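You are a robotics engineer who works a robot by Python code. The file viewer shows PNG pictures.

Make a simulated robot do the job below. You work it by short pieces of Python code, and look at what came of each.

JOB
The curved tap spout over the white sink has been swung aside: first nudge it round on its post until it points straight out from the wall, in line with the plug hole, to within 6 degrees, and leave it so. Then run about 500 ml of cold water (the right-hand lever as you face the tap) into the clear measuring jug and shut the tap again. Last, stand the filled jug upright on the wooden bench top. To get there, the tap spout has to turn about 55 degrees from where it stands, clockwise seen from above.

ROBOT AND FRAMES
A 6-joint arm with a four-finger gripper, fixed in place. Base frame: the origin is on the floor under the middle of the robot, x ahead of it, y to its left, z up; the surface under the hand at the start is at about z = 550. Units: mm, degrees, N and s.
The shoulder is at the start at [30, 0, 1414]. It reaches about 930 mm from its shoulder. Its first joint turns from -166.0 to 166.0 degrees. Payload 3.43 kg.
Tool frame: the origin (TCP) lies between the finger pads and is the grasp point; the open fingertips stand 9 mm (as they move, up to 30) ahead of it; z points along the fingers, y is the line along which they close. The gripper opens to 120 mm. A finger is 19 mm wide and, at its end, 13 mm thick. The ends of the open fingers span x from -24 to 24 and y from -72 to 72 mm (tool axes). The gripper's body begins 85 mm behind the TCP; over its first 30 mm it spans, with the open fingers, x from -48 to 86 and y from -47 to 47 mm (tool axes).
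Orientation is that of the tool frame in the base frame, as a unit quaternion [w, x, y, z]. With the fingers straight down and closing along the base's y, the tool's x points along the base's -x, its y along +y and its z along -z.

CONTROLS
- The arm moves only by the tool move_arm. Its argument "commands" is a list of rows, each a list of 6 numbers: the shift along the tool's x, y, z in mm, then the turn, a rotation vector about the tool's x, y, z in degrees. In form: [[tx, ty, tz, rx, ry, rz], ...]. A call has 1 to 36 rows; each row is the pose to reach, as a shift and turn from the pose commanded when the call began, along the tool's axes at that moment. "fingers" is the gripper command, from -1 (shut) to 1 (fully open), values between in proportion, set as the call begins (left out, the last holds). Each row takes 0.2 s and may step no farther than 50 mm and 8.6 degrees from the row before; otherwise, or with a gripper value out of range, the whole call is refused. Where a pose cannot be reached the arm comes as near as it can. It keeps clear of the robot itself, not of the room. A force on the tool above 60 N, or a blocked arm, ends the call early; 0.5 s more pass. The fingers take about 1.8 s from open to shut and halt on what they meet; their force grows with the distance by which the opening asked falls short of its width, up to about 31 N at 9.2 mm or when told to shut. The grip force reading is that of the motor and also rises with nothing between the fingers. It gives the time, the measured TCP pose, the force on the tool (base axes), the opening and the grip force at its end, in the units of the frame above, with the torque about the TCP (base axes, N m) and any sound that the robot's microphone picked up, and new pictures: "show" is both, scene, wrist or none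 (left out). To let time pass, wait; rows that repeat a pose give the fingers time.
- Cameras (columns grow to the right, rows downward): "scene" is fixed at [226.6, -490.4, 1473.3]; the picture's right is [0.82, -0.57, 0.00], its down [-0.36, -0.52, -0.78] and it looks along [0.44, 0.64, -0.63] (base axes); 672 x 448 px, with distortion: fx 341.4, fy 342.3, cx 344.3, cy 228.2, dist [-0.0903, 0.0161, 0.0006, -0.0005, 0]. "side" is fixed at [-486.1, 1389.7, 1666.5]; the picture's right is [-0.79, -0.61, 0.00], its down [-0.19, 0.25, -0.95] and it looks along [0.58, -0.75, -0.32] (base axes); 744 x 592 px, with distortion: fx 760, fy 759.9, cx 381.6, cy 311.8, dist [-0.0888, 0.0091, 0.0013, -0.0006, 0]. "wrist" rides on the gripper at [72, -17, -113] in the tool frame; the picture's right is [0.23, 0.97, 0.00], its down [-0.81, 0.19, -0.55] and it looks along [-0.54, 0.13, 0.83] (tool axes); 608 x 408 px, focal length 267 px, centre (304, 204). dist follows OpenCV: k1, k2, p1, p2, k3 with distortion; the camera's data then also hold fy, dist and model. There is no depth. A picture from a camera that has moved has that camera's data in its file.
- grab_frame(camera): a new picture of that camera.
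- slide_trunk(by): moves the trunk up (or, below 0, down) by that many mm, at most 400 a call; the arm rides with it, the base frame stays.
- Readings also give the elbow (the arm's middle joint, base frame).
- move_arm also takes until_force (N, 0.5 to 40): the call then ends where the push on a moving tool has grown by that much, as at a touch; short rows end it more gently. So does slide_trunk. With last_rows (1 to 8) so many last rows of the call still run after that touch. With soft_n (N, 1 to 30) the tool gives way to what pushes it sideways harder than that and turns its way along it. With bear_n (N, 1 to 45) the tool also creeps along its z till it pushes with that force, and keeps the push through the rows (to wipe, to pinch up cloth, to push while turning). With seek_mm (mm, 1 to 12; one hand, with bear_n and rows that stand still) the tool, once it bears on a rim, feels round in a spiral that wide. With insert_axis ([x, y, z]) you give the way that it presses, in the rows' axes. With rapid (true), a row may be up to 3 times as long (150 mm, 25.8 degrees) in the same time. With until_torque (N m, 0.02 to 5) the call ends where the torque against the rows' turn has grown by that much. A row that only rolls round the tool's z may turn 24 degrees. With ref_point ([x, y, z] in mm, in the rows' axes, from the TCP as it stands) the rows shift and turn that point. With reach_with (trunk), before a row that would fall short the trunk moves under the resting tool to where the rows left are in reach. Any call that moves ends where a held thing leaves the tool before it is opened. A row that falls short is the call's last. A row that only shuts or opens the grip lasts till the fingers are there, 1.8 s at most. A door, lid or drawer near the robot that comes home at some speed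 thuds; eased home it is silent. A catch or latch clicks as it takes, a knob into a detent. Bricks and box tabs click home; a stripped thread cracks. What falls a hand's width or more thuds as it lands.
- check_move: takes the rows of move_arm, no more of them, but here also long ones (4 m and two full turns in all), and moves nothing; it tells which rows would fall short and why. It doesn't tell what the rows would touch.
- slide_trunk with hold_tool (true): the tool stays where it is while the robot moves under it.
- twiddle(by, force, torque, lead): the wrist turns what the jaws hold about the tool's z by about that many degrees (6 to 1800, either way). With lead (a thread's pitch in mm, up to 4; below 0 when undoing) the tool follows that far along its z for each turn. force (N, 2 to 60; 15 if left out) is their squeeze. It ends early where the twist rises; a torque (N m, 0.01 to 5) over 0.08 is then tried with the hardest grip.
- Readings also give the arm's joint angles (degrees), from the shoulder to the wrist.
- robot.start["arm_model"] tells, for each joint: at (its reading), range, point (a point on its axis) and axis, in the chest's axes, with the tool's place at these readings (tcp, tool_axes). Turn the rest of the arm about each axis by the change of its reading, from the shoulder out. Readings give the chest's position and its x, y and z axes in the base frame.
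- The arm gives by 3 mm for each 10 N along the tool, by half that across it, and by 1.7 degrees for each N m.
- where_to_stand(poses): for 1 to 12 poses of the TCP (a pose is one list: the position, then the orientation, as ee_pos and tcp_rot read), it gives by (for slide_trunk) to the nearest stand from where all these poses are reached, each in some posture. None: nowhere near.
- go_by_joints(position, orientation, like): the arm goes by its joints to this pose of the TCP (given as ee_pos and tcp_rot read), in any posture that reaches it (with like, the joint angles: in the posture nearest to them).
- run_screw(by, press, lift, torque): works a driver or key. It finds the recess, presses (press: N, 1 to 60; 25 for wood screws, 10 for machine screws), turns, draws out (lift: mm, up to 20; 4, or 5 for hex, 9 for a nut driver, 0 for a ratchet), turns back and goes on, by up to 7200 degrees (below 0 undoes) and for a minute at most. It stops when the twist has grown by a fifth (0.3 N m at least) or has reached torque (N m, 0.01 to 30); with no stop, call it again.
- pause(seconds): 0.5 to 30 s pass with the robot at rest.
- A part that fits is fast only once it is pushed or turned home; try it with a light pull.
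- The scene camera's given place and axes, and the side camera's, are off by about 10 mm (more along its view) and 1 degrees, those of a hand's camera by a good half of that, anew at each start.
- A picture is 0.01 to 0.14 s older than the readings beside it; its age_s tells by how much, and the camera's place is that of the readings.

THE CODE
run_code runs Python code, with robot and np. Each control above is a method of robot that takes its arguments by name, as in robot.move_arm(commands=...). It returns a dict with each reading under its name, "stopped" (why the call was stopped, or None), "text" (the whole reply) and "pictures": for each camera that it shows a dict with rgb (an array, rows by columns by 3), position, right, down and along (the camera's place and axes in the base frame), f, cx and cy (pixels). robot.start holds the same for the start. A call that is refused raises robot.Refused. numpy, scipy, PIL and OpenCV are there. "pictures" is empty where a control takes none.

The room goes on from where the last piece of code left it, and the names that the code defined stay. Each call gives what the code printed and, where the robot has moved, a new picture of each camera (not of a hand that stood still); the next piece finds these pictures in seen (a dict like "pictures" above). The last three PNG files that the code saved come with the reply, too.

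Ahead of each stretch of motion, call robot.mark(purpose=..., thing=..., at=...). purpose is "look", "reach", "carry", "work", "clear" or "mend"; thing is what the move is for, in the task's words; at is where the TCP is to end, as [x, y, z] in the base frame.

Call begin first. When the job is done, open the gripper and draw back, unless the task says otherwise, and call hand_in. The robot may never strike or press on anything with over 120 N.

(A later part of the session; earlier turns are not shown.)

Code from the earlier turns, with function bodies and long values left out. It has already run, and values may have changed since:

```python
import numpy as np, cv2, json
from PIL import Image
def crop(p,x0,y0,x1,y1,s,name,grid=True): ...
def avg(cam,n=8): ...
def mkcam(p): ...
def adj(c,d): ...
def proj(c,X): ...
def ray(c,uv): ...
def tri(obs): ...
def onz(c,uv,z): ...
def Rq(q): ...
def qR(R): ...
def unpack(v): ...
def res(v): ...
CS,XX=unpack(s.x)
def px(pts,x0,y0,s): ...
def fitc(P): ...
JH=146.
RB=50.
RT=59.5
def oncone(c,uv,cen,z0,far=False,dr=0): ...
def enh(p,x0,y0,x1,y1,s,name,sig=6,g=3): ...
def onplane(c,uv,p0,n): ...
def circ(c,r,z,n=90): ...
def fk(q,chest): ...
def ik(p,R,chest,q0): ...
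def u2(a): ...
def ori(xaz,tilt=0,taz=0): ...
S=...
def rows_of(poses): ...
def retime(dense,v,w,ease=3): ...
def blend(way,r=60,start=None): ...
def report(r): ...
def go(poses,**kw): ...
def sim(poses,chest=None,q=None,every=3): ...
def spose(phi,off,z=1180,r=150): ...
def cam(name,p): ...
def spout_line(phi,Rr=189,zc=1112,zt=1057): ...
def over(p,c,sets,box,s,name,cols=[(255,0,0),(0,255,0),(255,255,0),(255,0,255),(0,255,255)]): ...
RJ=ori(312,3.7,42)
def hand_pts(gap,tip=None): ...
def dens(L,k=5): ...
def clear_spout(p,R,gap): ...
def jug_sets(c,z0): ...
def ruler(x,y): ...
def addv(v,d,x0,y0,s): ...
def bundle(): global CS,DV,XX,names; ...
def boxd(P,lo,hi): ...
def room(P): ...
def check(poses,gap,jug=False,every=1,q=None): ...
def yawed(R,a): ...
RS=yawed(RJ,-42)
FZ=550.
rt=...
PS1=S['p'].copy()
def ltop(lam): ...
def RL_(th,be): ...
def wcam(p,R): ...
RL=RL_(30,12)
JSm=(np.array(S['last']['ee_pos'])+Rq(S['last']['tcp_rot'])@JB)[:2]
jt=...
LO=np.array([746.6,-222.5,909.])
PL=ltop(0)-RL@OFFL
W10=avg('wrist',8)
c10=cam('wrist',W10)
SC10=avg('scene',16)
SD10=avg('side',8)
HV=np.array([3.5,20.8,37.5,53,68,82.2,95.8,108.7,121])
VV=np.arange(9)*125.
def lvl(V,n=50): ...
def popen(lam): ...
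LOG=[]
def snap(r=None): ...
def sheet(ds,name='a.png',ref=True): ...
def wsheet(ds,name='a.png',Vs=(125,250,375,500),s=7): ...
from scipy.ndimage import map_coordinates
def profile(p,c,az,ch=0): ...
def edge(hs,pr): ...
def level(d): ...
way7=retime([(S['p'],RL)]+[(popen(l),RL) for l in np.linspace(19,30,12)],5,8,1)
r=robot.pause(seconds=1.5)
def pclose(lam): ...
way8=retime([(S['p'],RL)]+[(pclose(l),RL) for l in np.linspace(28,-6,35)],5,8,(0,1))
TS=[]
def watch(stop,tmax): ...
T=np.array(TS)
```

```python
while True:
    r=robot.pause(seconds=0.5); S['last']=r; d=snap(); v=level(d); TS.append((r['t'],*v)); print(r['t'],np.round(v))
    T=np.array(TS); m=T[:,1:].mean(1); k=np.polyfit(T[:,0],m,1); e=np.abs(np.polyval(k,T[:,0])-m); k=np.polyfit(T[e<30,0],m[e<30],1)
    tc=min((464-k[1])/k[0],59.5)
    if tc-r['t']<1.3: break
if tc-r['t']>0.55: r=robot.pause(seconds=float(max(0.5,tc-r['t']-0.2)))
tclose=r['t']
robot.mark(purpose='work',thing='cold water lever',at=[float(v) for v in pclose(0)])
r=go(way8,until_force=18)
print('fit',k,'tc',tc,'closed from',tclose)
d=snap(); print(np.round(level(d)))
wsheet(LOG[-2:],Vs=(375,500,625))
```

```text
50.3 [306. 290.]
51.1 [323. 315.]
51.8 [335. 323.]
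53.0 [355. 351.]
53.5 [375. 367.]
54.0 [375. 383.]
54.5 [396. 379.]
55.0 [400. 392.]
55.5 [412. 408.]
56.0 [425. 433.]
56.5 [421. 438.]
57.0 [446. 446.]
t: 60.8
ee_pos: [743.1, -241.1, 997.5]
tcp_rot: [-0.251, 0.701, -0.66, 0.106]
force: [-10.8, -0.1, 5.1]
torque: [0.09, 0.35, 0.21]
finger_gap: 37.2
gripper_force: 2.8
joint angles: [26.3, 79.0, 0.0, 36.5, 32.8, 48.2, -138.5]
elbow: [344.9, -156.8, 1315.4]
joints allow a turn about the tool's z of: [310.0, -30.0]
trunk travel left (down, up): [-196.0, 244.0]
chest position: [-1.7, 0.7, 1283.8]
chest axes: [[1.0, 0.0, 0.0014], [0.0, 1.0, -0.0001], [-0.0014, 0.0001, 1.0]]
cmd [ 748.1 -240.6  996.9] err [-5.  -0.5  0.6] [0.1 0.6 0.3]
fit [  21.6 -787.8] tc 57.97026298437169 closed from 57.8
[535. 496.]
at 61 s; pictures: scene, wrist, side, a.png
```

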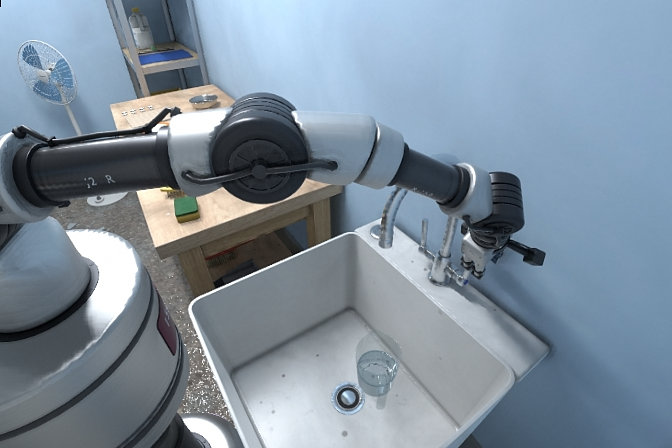

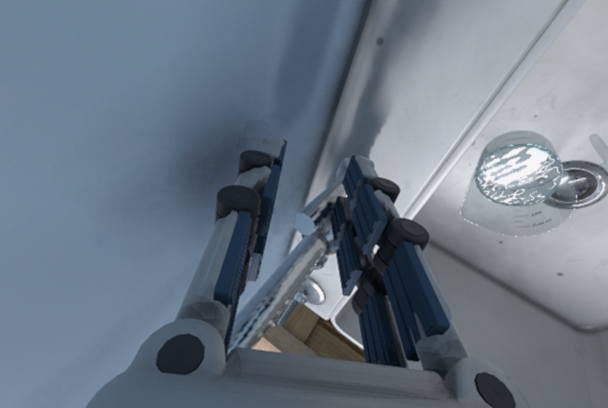

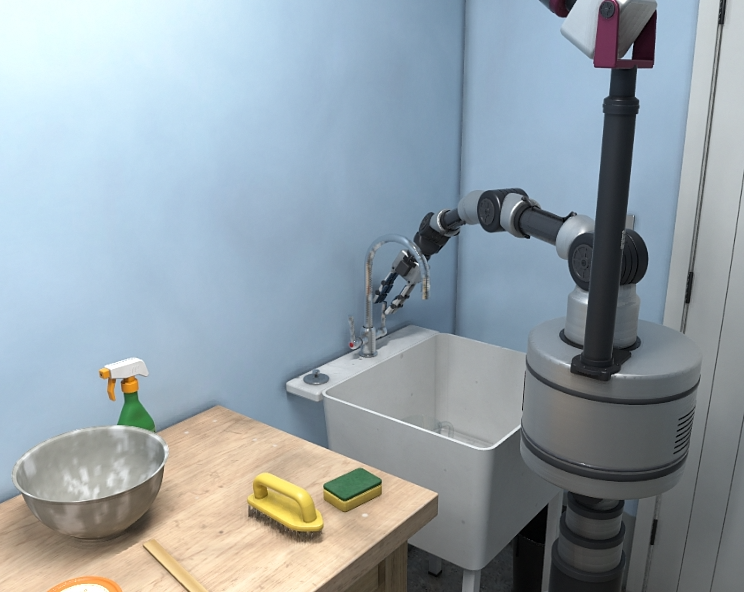

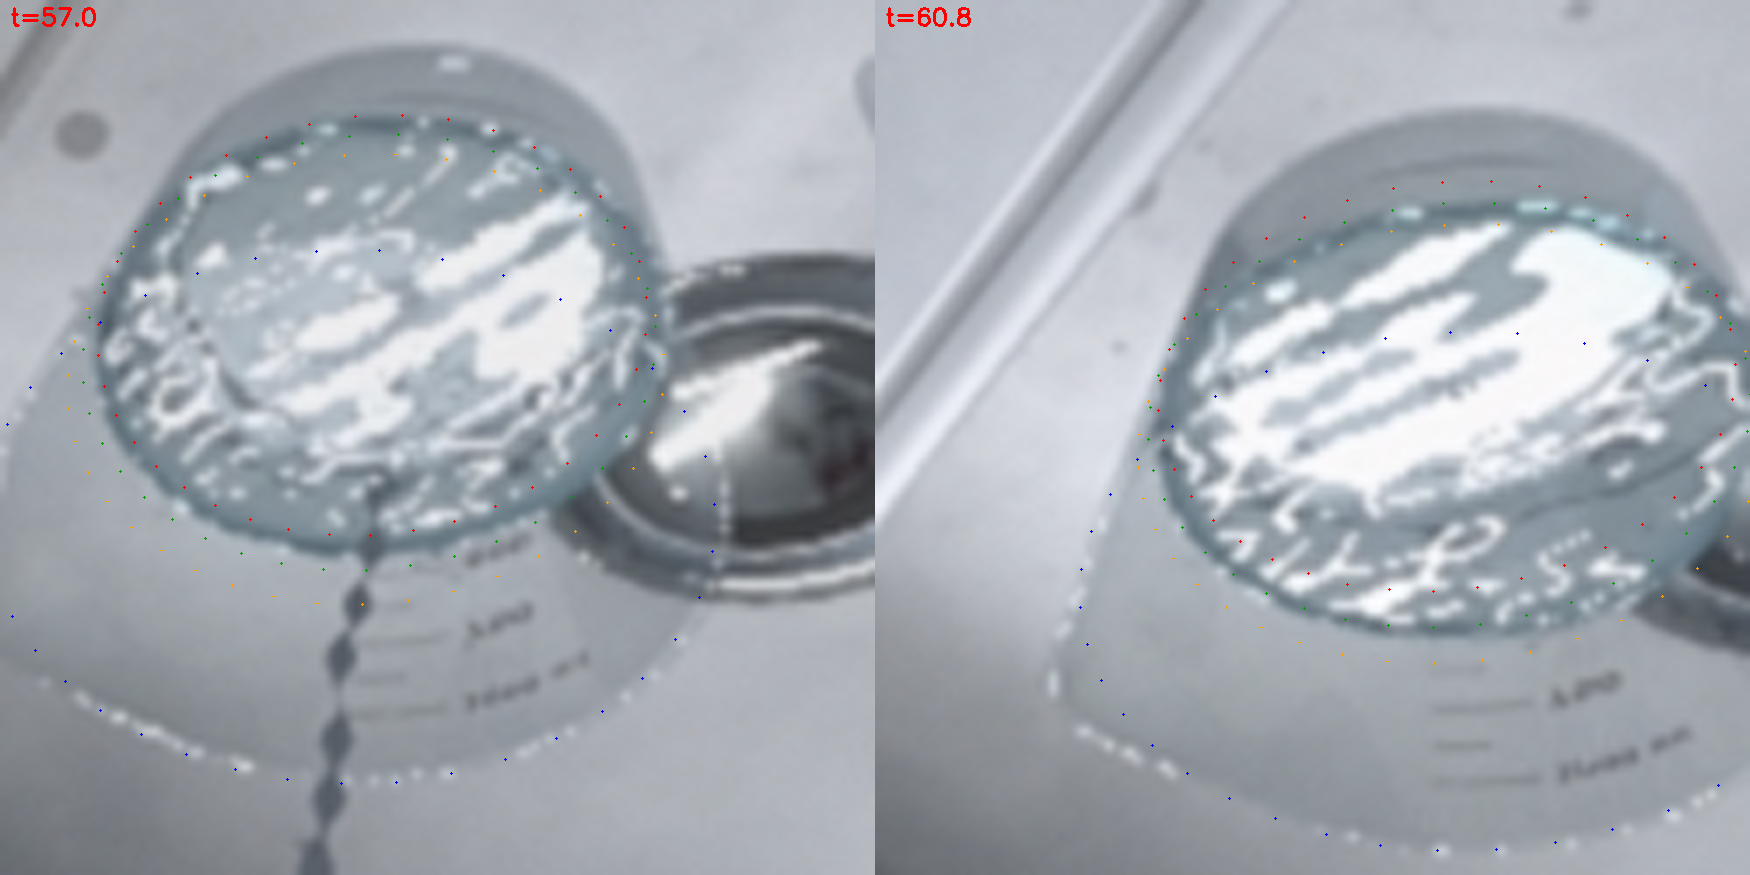

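```python
W11=avg('wrist',6); c11=cam('wrist',W11); SD11=avg('side',8)
over(W11,c11,[np.array([ltop(l) for l in (0,)]),np.array([ltop(l) for l in (3,6)]),np.array([ltop(-3)])],(260,150,380,270),7,'a.png')
over(W10,c10,[np.array([ltop(l) for l in (0,)]),np.array([ltop(l) for l in (3,6)]),np.array([ltop(-3)])],(260,150,380,270),7,'b.png')
a=np.hstack([SD10['rgb'][280:350,360:410],SD11['rgb'][280:350,360:410]]); crop(a,0,0,100,70,12,'c.png')
```

```text
at 61 s; pictures: a.png, b.png, c.png
```

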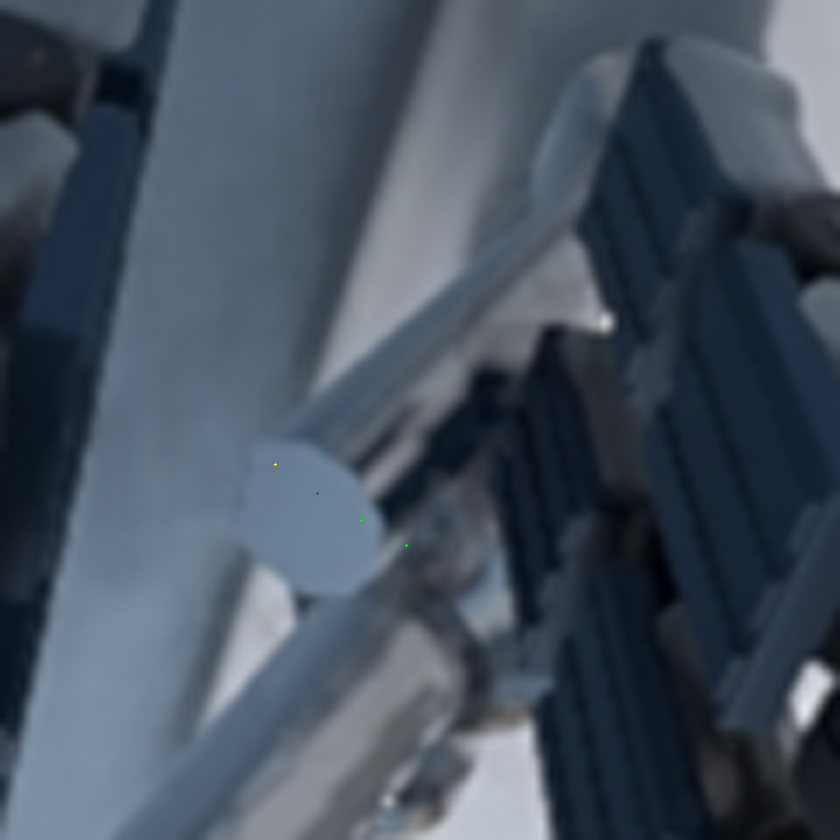

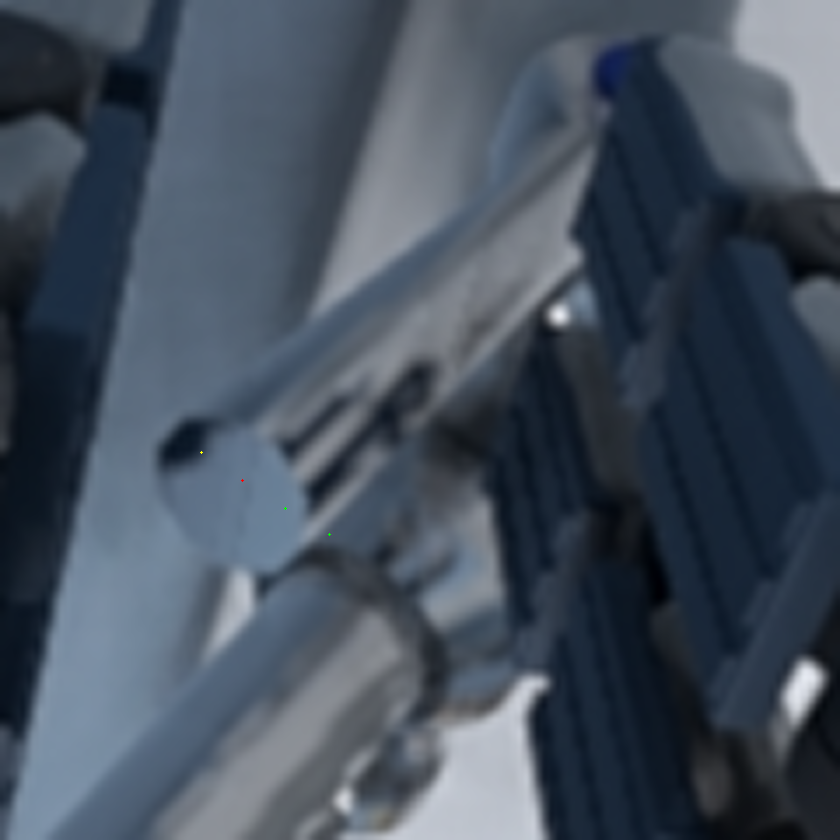

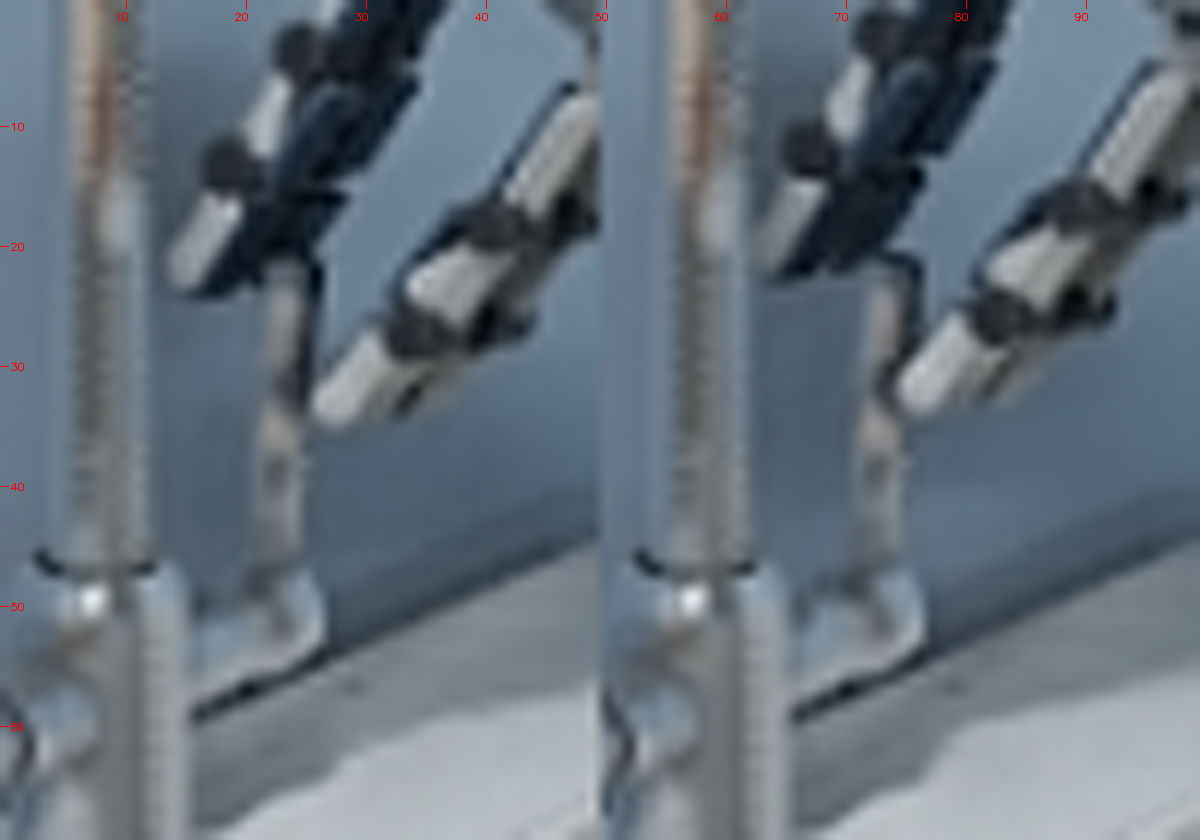

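```python
PRE2=PL-50*RL[:,2]+[2,0,0]
wa=retime(blend([(PL+[1.5,0,2],RL),(PRE2,RL)],r=6),22,8,(2,0))
up=PS1-RS[:,2]*64
wb=retime(blend([(np.array([640,-275,1046.]),RL_(26,11)),(np.array([520,-282,935.]),RL_(10,4)),(np.array([492,-236,756.]),RS),(up,RS)],r=[40,90,45],start=wa[-1]),42,8,(1,1))
wc=retime(blend([(PS1,RS)],start=wb[-1]),22,8,(1,2))
q=check(wa+wb+wc,36)
print([round(jt.query(p+hand_pts(36,30)@R.T)[0].min()) for p,R in (wb+wc)[-10:]])
print(robot.check_move(commands=rows_of(wa+wb+wc))['text'])
```

```text
0 [ 741.9 -240.7  997.9] q[  26.   78.   39.   34.   46. -140.] e0.0 hand wall 10 arm spout 59
1 [ 733.6 -242.9 1006.6] q[  27.   75.   44.   35.   45. -142.] e0.0 hand wall 19 arm spout 67
2 [ 724.2 -247.  1022.5] q[  28.   71.   49.   36.   44. -143.] e0.0 hand wall 28 arm spout 80
3 [ 714.7 -251.  1038.3] q[  28.   68.   53.   36.   44. -145.] e0.0 hand wall 37 arm spout 92
4 [ 695.2 -257.3 1040.3] q[  29.   65.   58.   37.   43. -147.] e0.0 hand wall 57 arm spout 102
5 [ 655.9 -269.2 1041.7] q[  32.   60.   67.   37.   42. -150.] e0.0 hand spout 79 arm spout 122
6 [ 619.  -276.  1025.8] q[  33.   58.   73.   34.   39. -150.] e0.0 hand spout 82 arm spout 126
7 [ 588.4 -278.   998.2] q[  33.   58.   78.   30.   36. -148.] e0.0 hand spout 81 arm spout 120
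8 [ 559.4 -278.9  969. ] q[  33.   59.   81.   25.   33. -144.] e0.0 hand spout 79 arm spout 112
9 [ 535.9 -276.6  935.2] q[  33.   61.   83.   18.   30. -139.] e0.0 hand spout 76 arm spout 98
10 [ 518.9 -270.9  898.2] q[  32.   64.   84.   17.   26. -137.] e0.0 hand spout 72 arm spout 89
11 [ 508.3 -262.5  859.3] q[  31.   69.   84.   15.   23. -135.] e0.0 hand spout 71 arm spout 80
12 [ 502.  -252.4  819.8] q[  30.   74.   82.   12.   20. -131.] e0.0 hand sink 81 arm spout 68
13 [ 496.4 -240.2  780.9] q[  28.   79.   79.    8.   18. -126.] e0.0 hand sink 74 arm spout 59
14 [ 497.3 -210.6  753.5] q[  25.   82.   78.    6.   16. -120.] e0.0 hand spout 91 arm spout 42
15 [ 504.5 -171.1  744.6] q[  20.   83.   79.    5.   15. -115.] e0.0 hand spout 88 arm spout 24
16 [ 508.4 -151.2  741.1] q[  18.   83.   79.    5.   14. -113.] e0.0 hand spout 88 arm spout 20
17 [ 509.  -151.2  731.9] q[  18.   85.   78.    5.   14. -113.] e0.0 hand spout 97 arm spout 23
18 [ 510.2 -151.2  713.7] q[  18.   88.   74.    5.   14. -112.] e0.0 hand spout 115 arm spout 30
19 [ 511.3 -151.2  695.4] q[  18.   91.   71.    4.   15. -112.] e0.0 hand sink 123 arm spout 38
20 [ 512.1 -151.2  683.3] q[  18.   93.   68.    4.   15. -112.] e0.0 hand sink 122 arm spout 42
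21 [ 512.5 -151.2  677.2] q[  18.   94.   67.    4.   16. -112.] e0.0 hand sink 121 arm spout 45
[99, 60, 29, 20, 21, 15, 14, 13, 13, 13]
every row is in reach
at 61 s; pictures: scene, wrist, side
```

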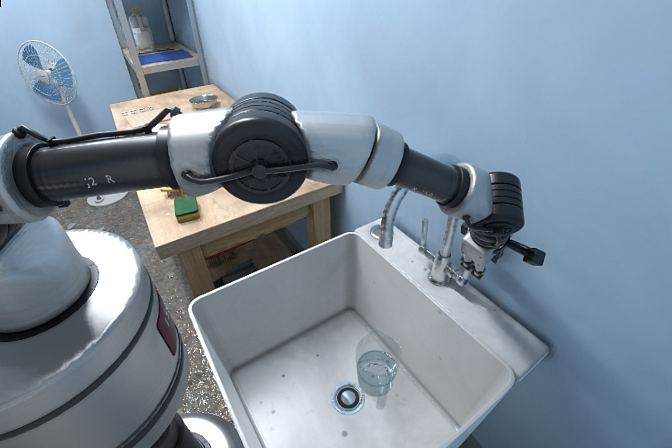

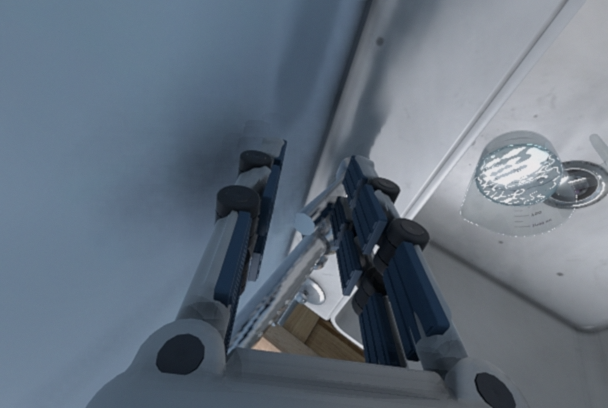

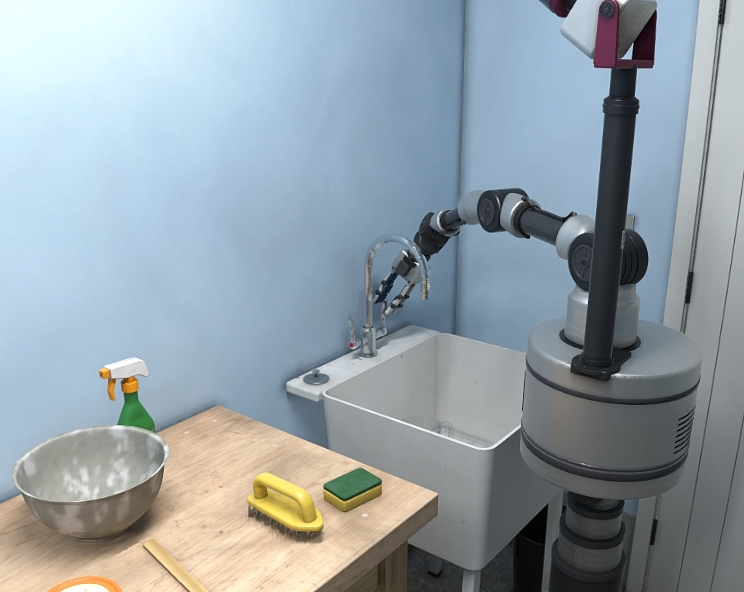

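```python
robot.mark(purpose='clear',thing='cold water lever',at=[float(v) for v in PRE2])
r=go(wa)
robot.mark(purpose='reach',thing='filled measuring jug',at=[float(v) for v in PS1])
if not r['stopped']: r=go(wb+wc)
W12=avg('wrist',6); c12=cam('wrist',W12); SC12=avg('scene',6)
over(W12,c12,[lvl(500,60),circ(JSm,RT,FZ+JH,80)],(40,20,400,320),3,'a.png')
over(SC12,CS['scene'],[spout_line(180,190,1112,1061),np.linspace(LO,ltop(0),6)],(350,130,500,300),6,'b.png')
```

```text
t: 62.1
ee_pos: [713.3, -251.6, 1038.3]
tcp_rot: [-0.254, 0.699, -0.659, 0.11]
force: [0.0, 0.2, -0.3]
torque: [0.01, 0.03, 0.05]
finger_gap: 36.0
gripper_force: 0.0
joint angles: [28.3, 67.3, 0.0, 54.2, 37.2, 43.5, -145.7]
elbow: [328.7, -162.7, 1388.5]
joints allow a turn about the tool's z of: [310.0, -20.0]
trunk travel left (down, up): [-196.0, 244.0]
chest position: [0.1, 0.2, 1285.0]
chest axes: [[1.0, 0.0, -0.0002], [0.0, 1.0, 0.0001], [0.0002, -0.0001, 1.0]]
cmd [ 714.7 -251.  1038.3] err [-1.4 -0.6 -0. ] [ 0.1 -0.   0.2]
t: 66.0
ee_pos: [512.6, -151.9, 675.2]
tcp_rot: [0.024, -0.706, 0.707, -0.023]
force: [0.1, 1.0, -0.6]
torque: [-0.01, 0.02, 0.03]
finger_gap: 36.0
gripper_force: 0.1
joint angles: [18.1, 94.3, 0.0, 66.8, 5.0, 15.4, -112.9]
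elbow: [362.0, -108.4, 1220.5]
joints allow a turn about the tool's z of: [280.0, -60.0]
trunk travel left (down, up): [-196.0, 244.0]
chest position: [0.0, 0.2, 1285.0]
chest axes: [[1.0, 0.0, 0.0], [0.0, 1.0, 0.0001], [0.0, -0.0001, 1.0]]
cmd [ 512.5 -151.2  677.2] err [ 0.1 -0.7 -2. ] [ 0.1 -0.1 -0.1]
at 66 s; pictures: scene, wrist, side, a.png, b.png
```

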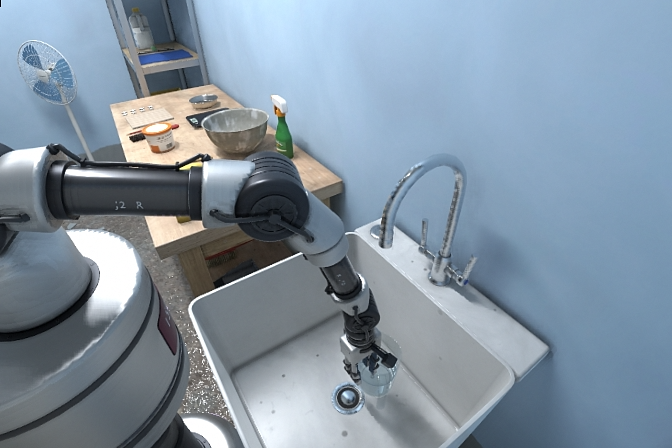

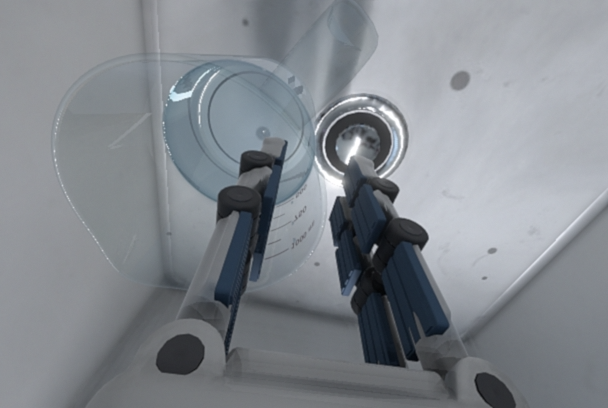

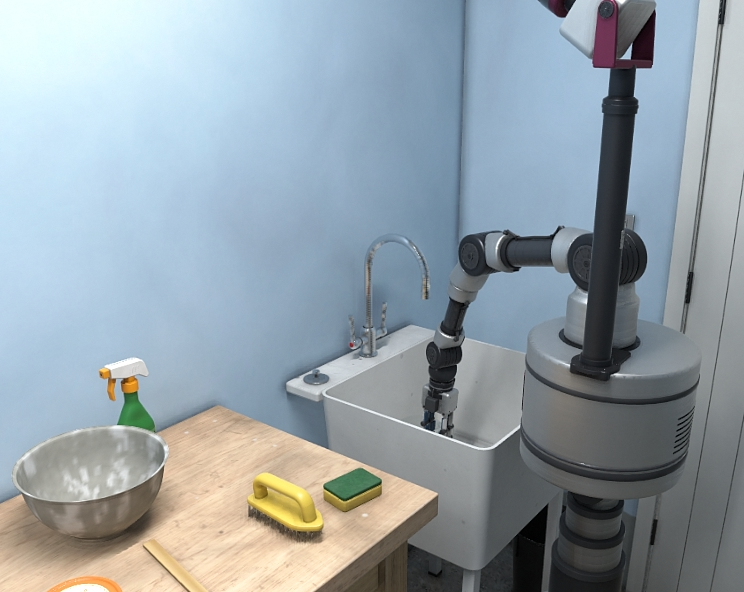

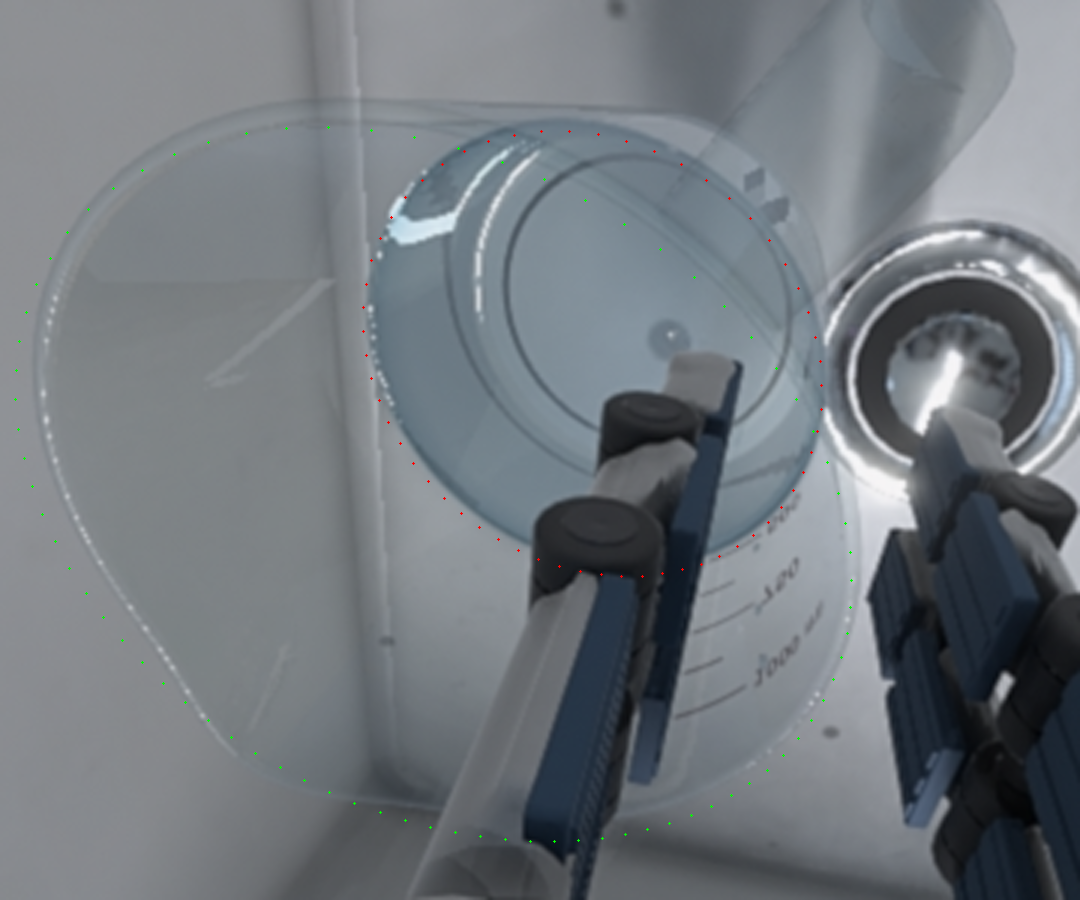

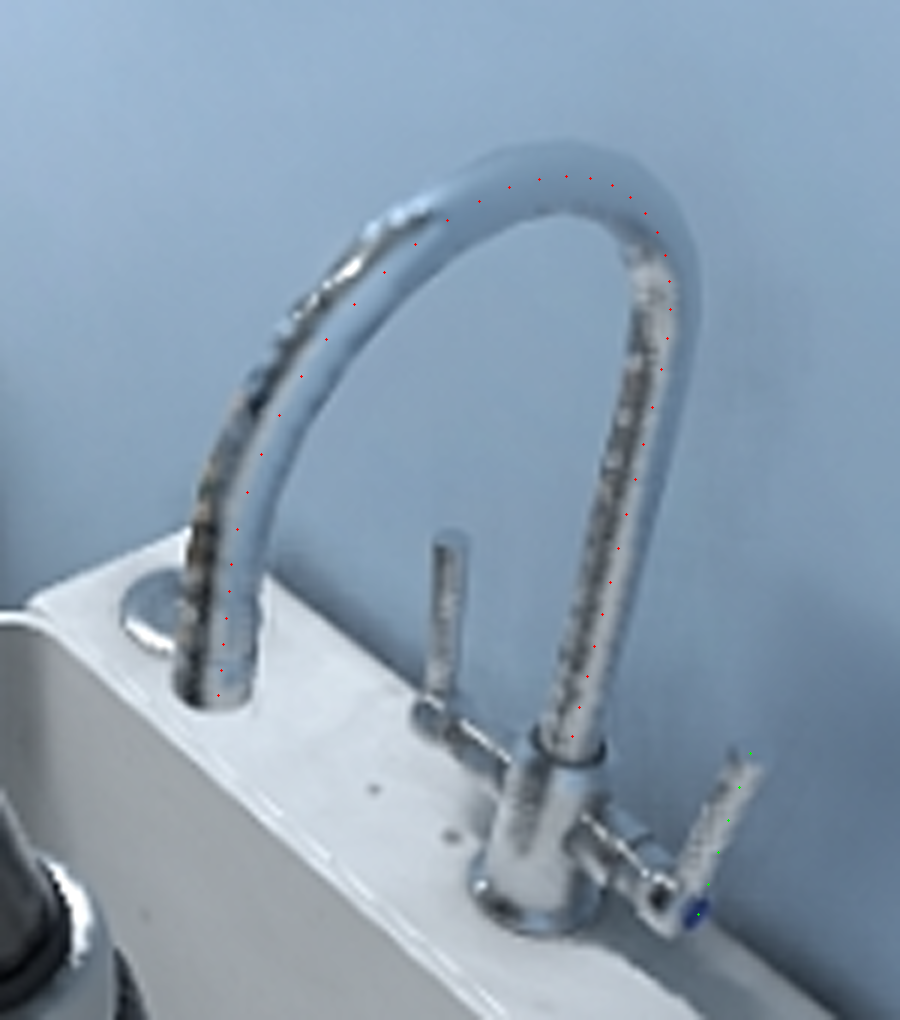

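```python
r=go([(S['p'].copy(),RS)],fingers=-1)
pg2=np.array(r['ee_pos']); W13=avg('wrist',4)
BENCH=np.array([513.9,433.1,1005.4])
robot.mark(purpose='carry',thing='filled measuring jug',at=[float(v) for v in BENCH])
r=go(retime(blend([(PS1+[0,0,22],RS)]),8,8,(1,1)))
rt2=robot.pause(seconds=1.5); report(rt2)
print('water ml',(-rt2['mean force'][2]+rt['mean force'][2])/9.81*1000)
W14=avg('wrist',4)
crop(np.hstack([W13['rgb'][20:320,40:400],W14['rgb'][20:320,40:400]]),0,0,720,300,2.2,'a.png')
```

```text
t: 67.0
ee_pos: [512.5, -151.9, 675.4]
tcp_rot: [-0.024, 0.707, -0.706, 0.023]
force: [0.0, 0.0, 0.0]
mean force: [0.12, -0.15, -0.04]
torque: [-0.02, 0.01, 0.09]
finger_gap: 8.9
gripper_force: 31.0
joint angles: [18.1, 94.3, 0.0, 66.9, 5.0, 15.3, -113.0]
elbow: [362.0, -108.4, 1220.5]
joints allow a turn about the tool's z of: [280.0, -60.0]
trunk travel left (down, up): [-196.0, 244.0]
chest position: [-0.1, 0.3, 1285.0]
chest axes: [[1.0, 0.0, 0.0], [0.0, 1.0, 0.0], [0.0, 0.0, 1.0]]
cmd [ 512.5 -151.2  677.2] err [-0.  -0.7 -1.8] [ 0.1 -0.1  0.1]
t: 68.5
ee_pos: [511.5, -151.4, 698.3]
tcp_rot: [-0.022, 0.707, -0.706, 0.023]
force: [-0.2, -0.3, -6.2]
torque: [0.02, 0.31, -0.02]
finger_gap: 8.9
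gripper_force: 30.5
joint angles: [18.0, 90.4, 0.0, 71.6, 4.7, 14.6, -112.5]
elbow: [364.3, -109.8, 1246.8]
joints allow a turn about the tool's z of: [280.0, -60.0]
trunk travel left (down, up): [-196.0, 244.0]
chest position: [0.4, 0.2, 1285.0]
chest axes: [[1.0, 0.0, -0.0004], [0.0, 1.0, 0.0001], [0.0004, -0.0001, 1.0]]
cmd [ 512.5 -151.2  699.2] err [-1.  -0.2 -0.9] [-0.1  0.1  0.1]
t: 70.0
ee_pos: [511.7, -151.7, 698.5]
tcp_rot: [0.023, -0.707, 0.707, -0.022]
force: [-0.6, 0.3, -6.5]
mean force: [0.06, -0.02, -6.42]
torque: [-0.01, 0.34, 0.0]
finger_gap: 8.9
gripper_force: 30.6
joint angles: [18.0, 90.4, 0.0, 71.6, 4.6, 14.7, -112.5]
elbow: [364.3, -109.8, 1246.8]
trunk travel left (down, up): [-196.0, 244.0]
chest position: [0.4, 0.2, 1285.0]
chest axes: [[1.0, 0.0, -0.0004], [0.0, 1.0, 0.0001], [0.0004, -0.0001, 1.0]]
water ml 531.0907237512741
at 70 s; pictures: scene, wrist, side, a.png
```

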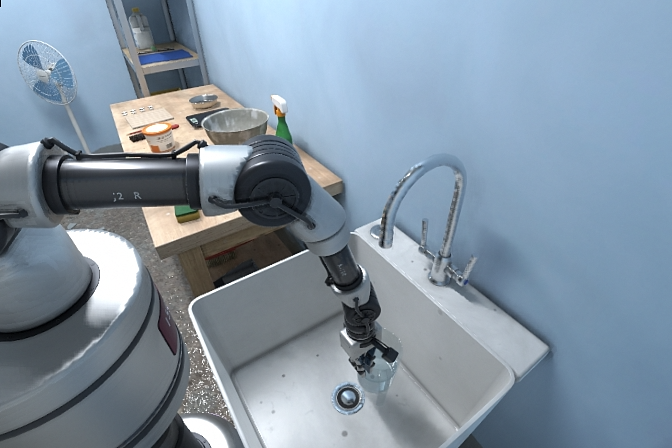

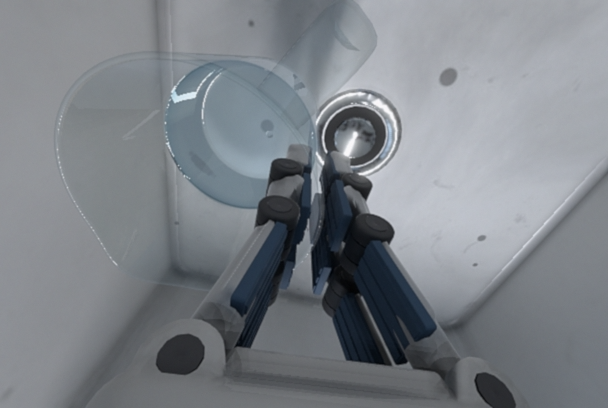

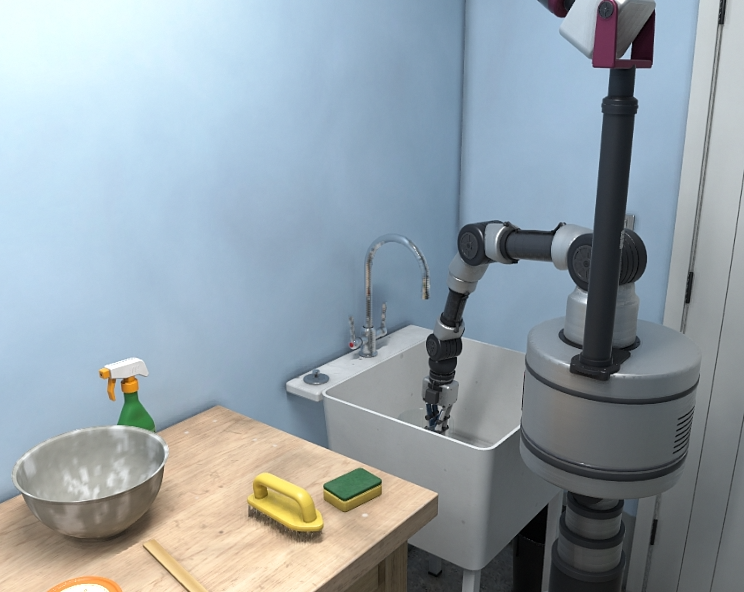

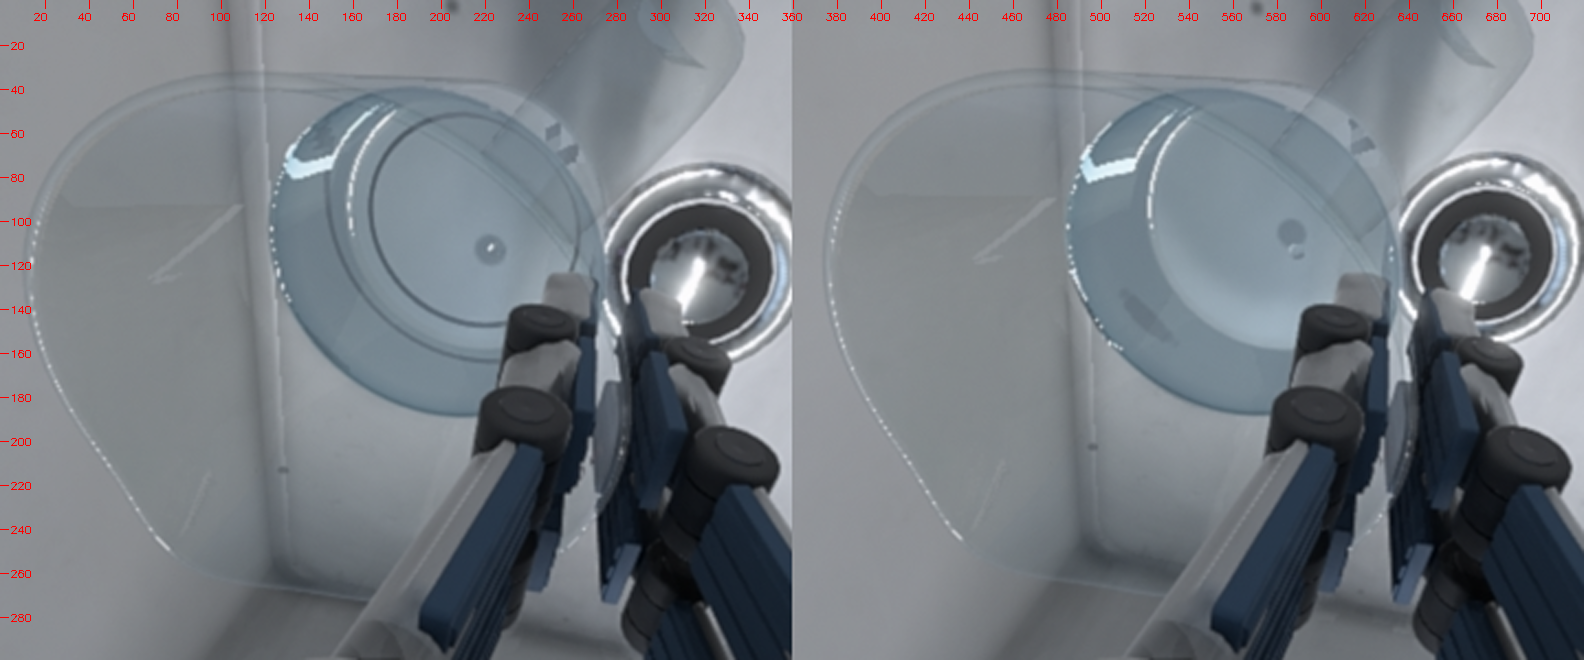

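```python
way9=retime(blend([(np.array([485,-15,730.]),RS),(np.array([478,22,1064.]),yawed(RJ,-36)),(BENCH+[0,-8,62],RJ),(BENCH+[0,0,9],RJ)],r=[70,110,40]),34,8,4)
print(len(way9)); q=check(way9,9,True,every=2)
t=robot.check_move(commands=rows_of(way9))['text']; print(t)
if t.startswith('every row is in reach') and len(way9)<=36:
    r=go(way9)
    SD15=avg('side',8); crop(SD15,200,330,320,480,7,'a.png')
```

```text
30
0 [ 511.2 -144.7  700.7] q[  17.   90.   73.    5.   14. -112.] e0.0 hand sink 125 arm spout 35 jug sink 46
2 [ 504.7 -112.6  707.9] q[  14.   88.   78.    5.   11. -108.] e0.0 hand spout 124 arm spout 42 jug sink 53
4 [493.2 -55.6 724. ] q[   7.   84.   86.    4.    7. -101.] e0.0 hand sink 126 arm spout 73 jug sink 66
6 [484.7 -13.1 773. ] q[  2.  76.  96.   2.   5. -94.] e0.0 hand sink 88 arm spout 100 jug sink 66
8 [482.7  -2.9 839.2] q[  0.  65. 104.   1.   8. -94.] e0.0 hand spout 84 arm spout 104 jug sink 59
10 [481.3   4.5 906. ] q[ -0.  55. 109.   1.  12. -94.] e0.0 hand spout 54 arm spout 114 jug sink 57
12 [480.   12.7 972.6] q[ -1.  45. 113.   1.  18. -93.] e0.0 hand spout 58 arm spout 135 jug sink 53
14 [ 480.7   41.6 1032.3] q[ -5.  37. 113.   0.  26. -91.] e0.0 hand spout 85 arm spout 179 jug sink 50
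16 [ 485.1  100.4 1062.1] q[-12.  35. 110.   0.  31. -90.] e0.0 hand spout 145 arm spout 234 jug sink 74
18 [ 490.9  167.1 1065.2] q[-20.  37. 105.  -0.  35. -89.] e0.0 hand sink 176 arm wall 266 jug sink 78
20 [ 496.9  234.1 1065.8] q[-27.  41.  97.  -0.  39. -88.] e0.0 hand bench 181 arm wall 260 jug bench 71
22 [ 502.8  301.  1066.4] q[-33.  45.  87.  -0.  44. -88.] e0.0 hand bench 162 arm wall 253 jug bench 59
24 [ 508.8  367.9 1066.9] q[-38.  52.  74.  -0.  51. -89.] e0.0 hand bench 159 arm wall 246 jug bench 60
26 [ 513.6  424.2 1053.4] q[-41.  60.  60.   0.  57. -91.] e0.0 hand bench 145 arm wall 240 jug bench 46
28 [ 513.9  432.1 1021. ] q[-42.  64.  57.   0.  55. -90.] e0.0 hand bench 113 arm things 231 jug bench 14
29 [ 513.9  433.1 1014.4] q[-42.  65.  57.   0.  55. -90.] e0.0 hand bench 106 arm things 227 jug bench 7
every row is in reach
t: 76.4
ee_pos: [511.6, 432.2, 1013.4]
tcp_rot: [-0.026, 0.914, -0.405, 0.016]
force: [-0.8, 0.6, -6.3]
torque: [-0.25, 0.25, -0.02]
finger_gap: 8.9
gripper_force: 31.2
joint angles: [-42.0, 64.6, 0.0, 57.3, -0.3, 54.5, -89.9]
elbow: [277.3, 225.5, 1401.4]
joints allow a turn about the tool's z of: [260.0, -80.0]
trunk travel left (down, up): [-196.0, 244.0]
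chest position: [0.2, 0.7, 1285.0]
chest axes: [[1.0, 0.0, -0.0003], [0.0, 1.0, -0.0003], [0.0003, 0.0003, 1.0]]
cmd [ 513.9  433.1 1014.4] err [-2.3 -0.9 -1. ] [-0.5 -0.1  0.2]
at 76 s; pictures: scene, wrist, side, a.png
```

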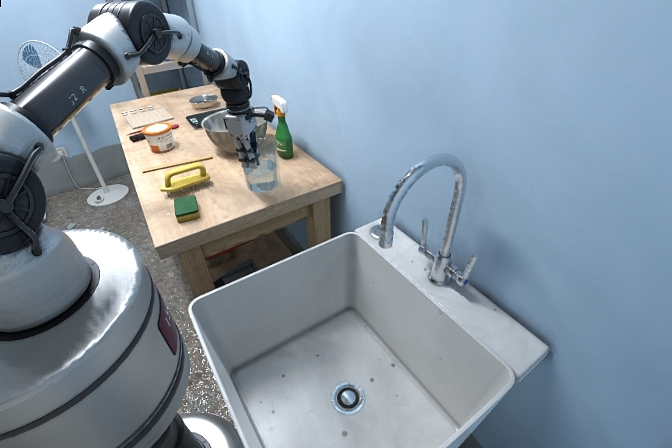

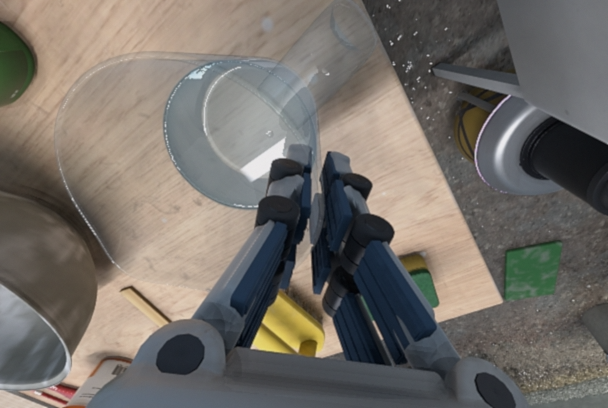

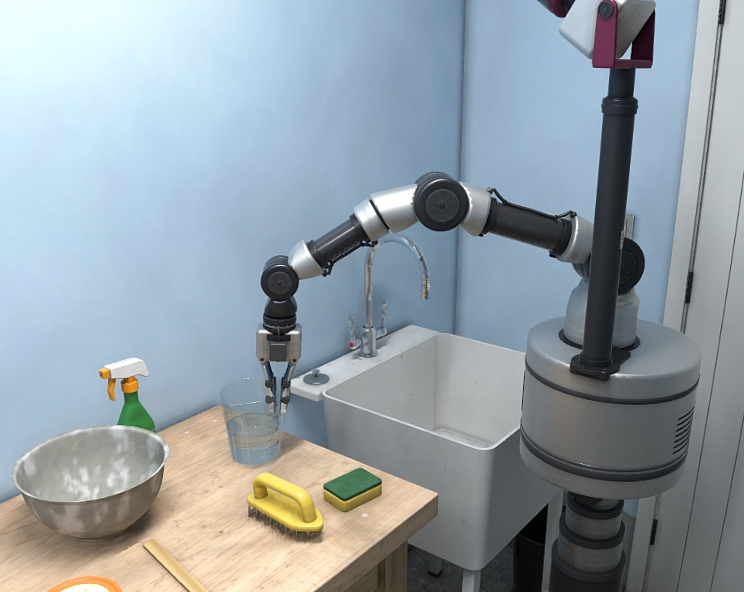

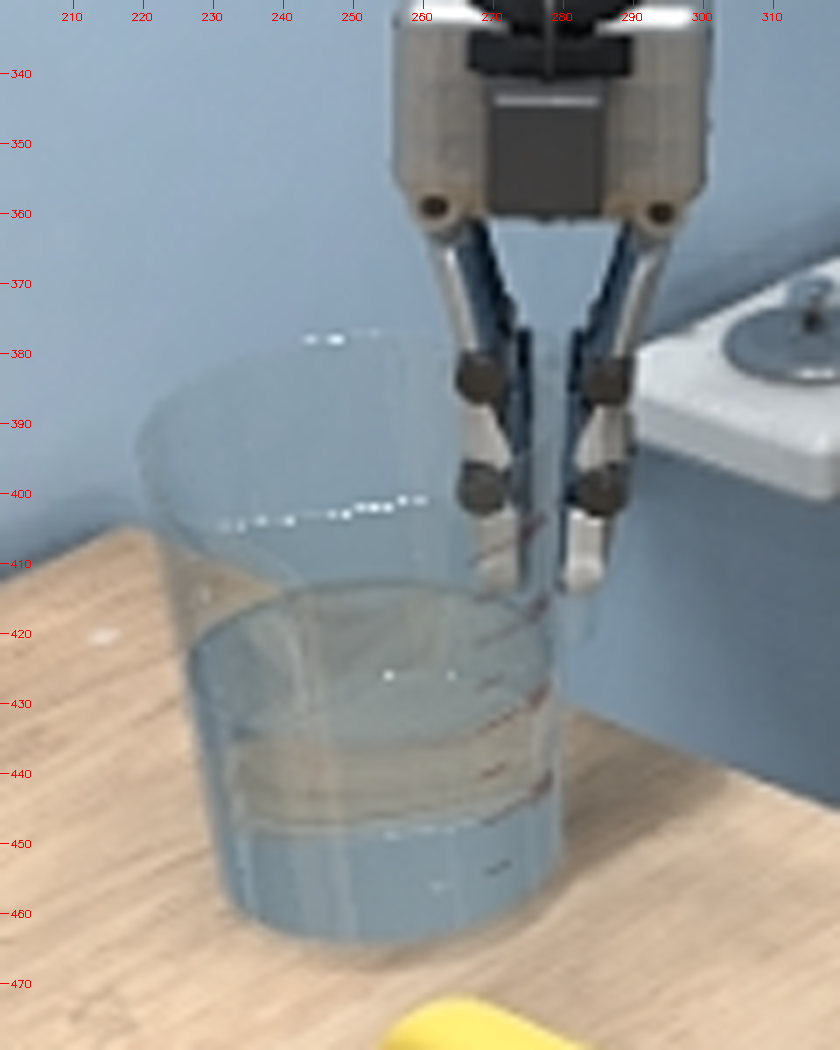

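```python
p0=S['p'].copy()
r=go([(p0+[0,0,-d],RJ) for d in (3.5,6,8,10,12)],until_force=6)
```

```text
t: 77.5
ee_pos: [512.6, 432.8, 1008.7]
tcp_rot: [-0.03, 0.914, -0.405, 0.013]
force: [-0.6, -1.1, -6.0]
torque: [-0.21, 0.28, 0.01]
finger_gap: 8.9
gripper_force: 31.2
joint angles: [-41.9, 64.9, 0.0, 57.6, 0.0, 53.7, -90.2]
elbow: [283.0, 224.9, 1403.0]
joints allow a turn about the tool's z of: [260.0, -80.0]
trunk travel left (down, up): [-196.0, 244.0]
chest position: [0.4, 0.7, 1285.0]
chest axes: [[1.0, 0.0, -0.0004], [0.0, 1.0, -0.0003], [0.0004, 0.0003, 1.0]]
stopped in row 3: the force on the tool changed by as much as was asked; the commanded pose now lies on the row's line, as far along as the tool got
STOPPED stopped in row 3: the force on the tool changed by as much as was asked; the commanded pose now lies on the row's line, as far along as the tool got
cmd [ 512.6  432.8 1008.7] err [0. 0. 0.] [0. 0. 0.]
at 78 s; pictures: scene, wrist, side
```

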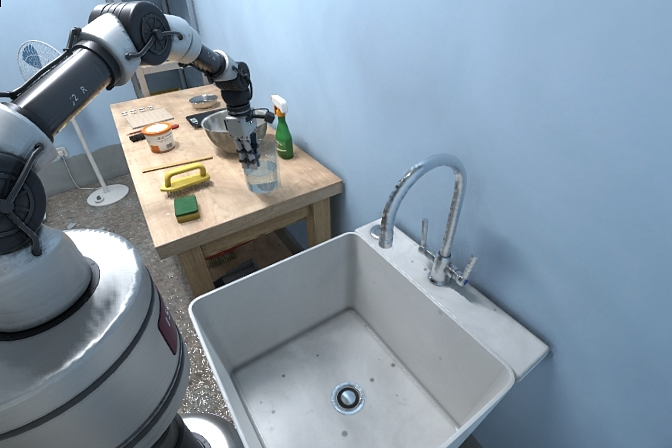

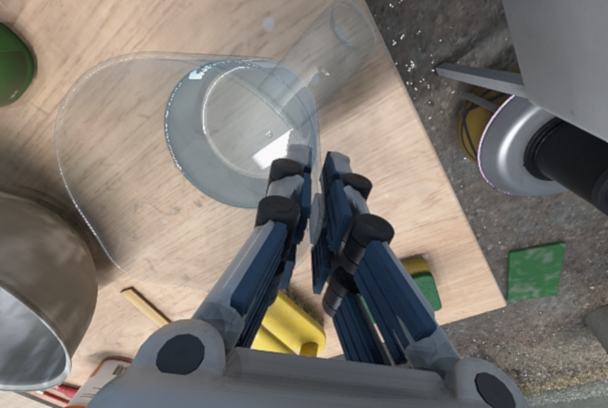

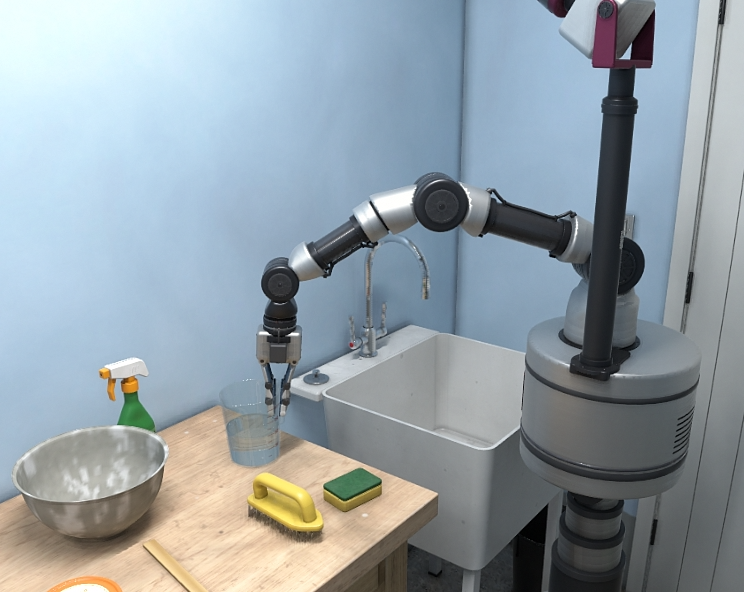

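```python
S['p']=np.array([p0[0],p0[1],1008.9]); S['R']=RJ.copy()
r=go([(S['p']+[0,0,-1.5],RJ),(S['p']+[0,0,-3],RJ)])
```

```text
t: 78.0
ee_pos: [513.0, 431.9, 1009.5]
tcp_rot: [-0.033, 0.914, -0.405, 0.015]
force: [-0.8, -0.9, -2.4]
torque: [-0.04, 0.1, 0.0]
finger_gap: 8.9
gripper_force: 30.8
joint angles: [-41.9, 64.8, 0.0, 58.1, 0.0, 53.0, -90.2]
elbow: [280.1, 225.4, 1403.5]
joints allow a turn about the tool's z of: [260.0, -80.0]
trunk travel left (down, up): [-196.0, 244.0]
chest position: [-0.1, 0.3, 1285.0]
chest axes: [[1.0, 0.0, 0.0], [0.0, 1.0, 0.0], [0.0, 0.0, 1.0]]
cmd [ 513.9  433.1 1005.9] err [-0.9 -1.2  3.6] [ 0.3 -0.4  0.2]
at 78 s; pictures: scene, wrist, side
```

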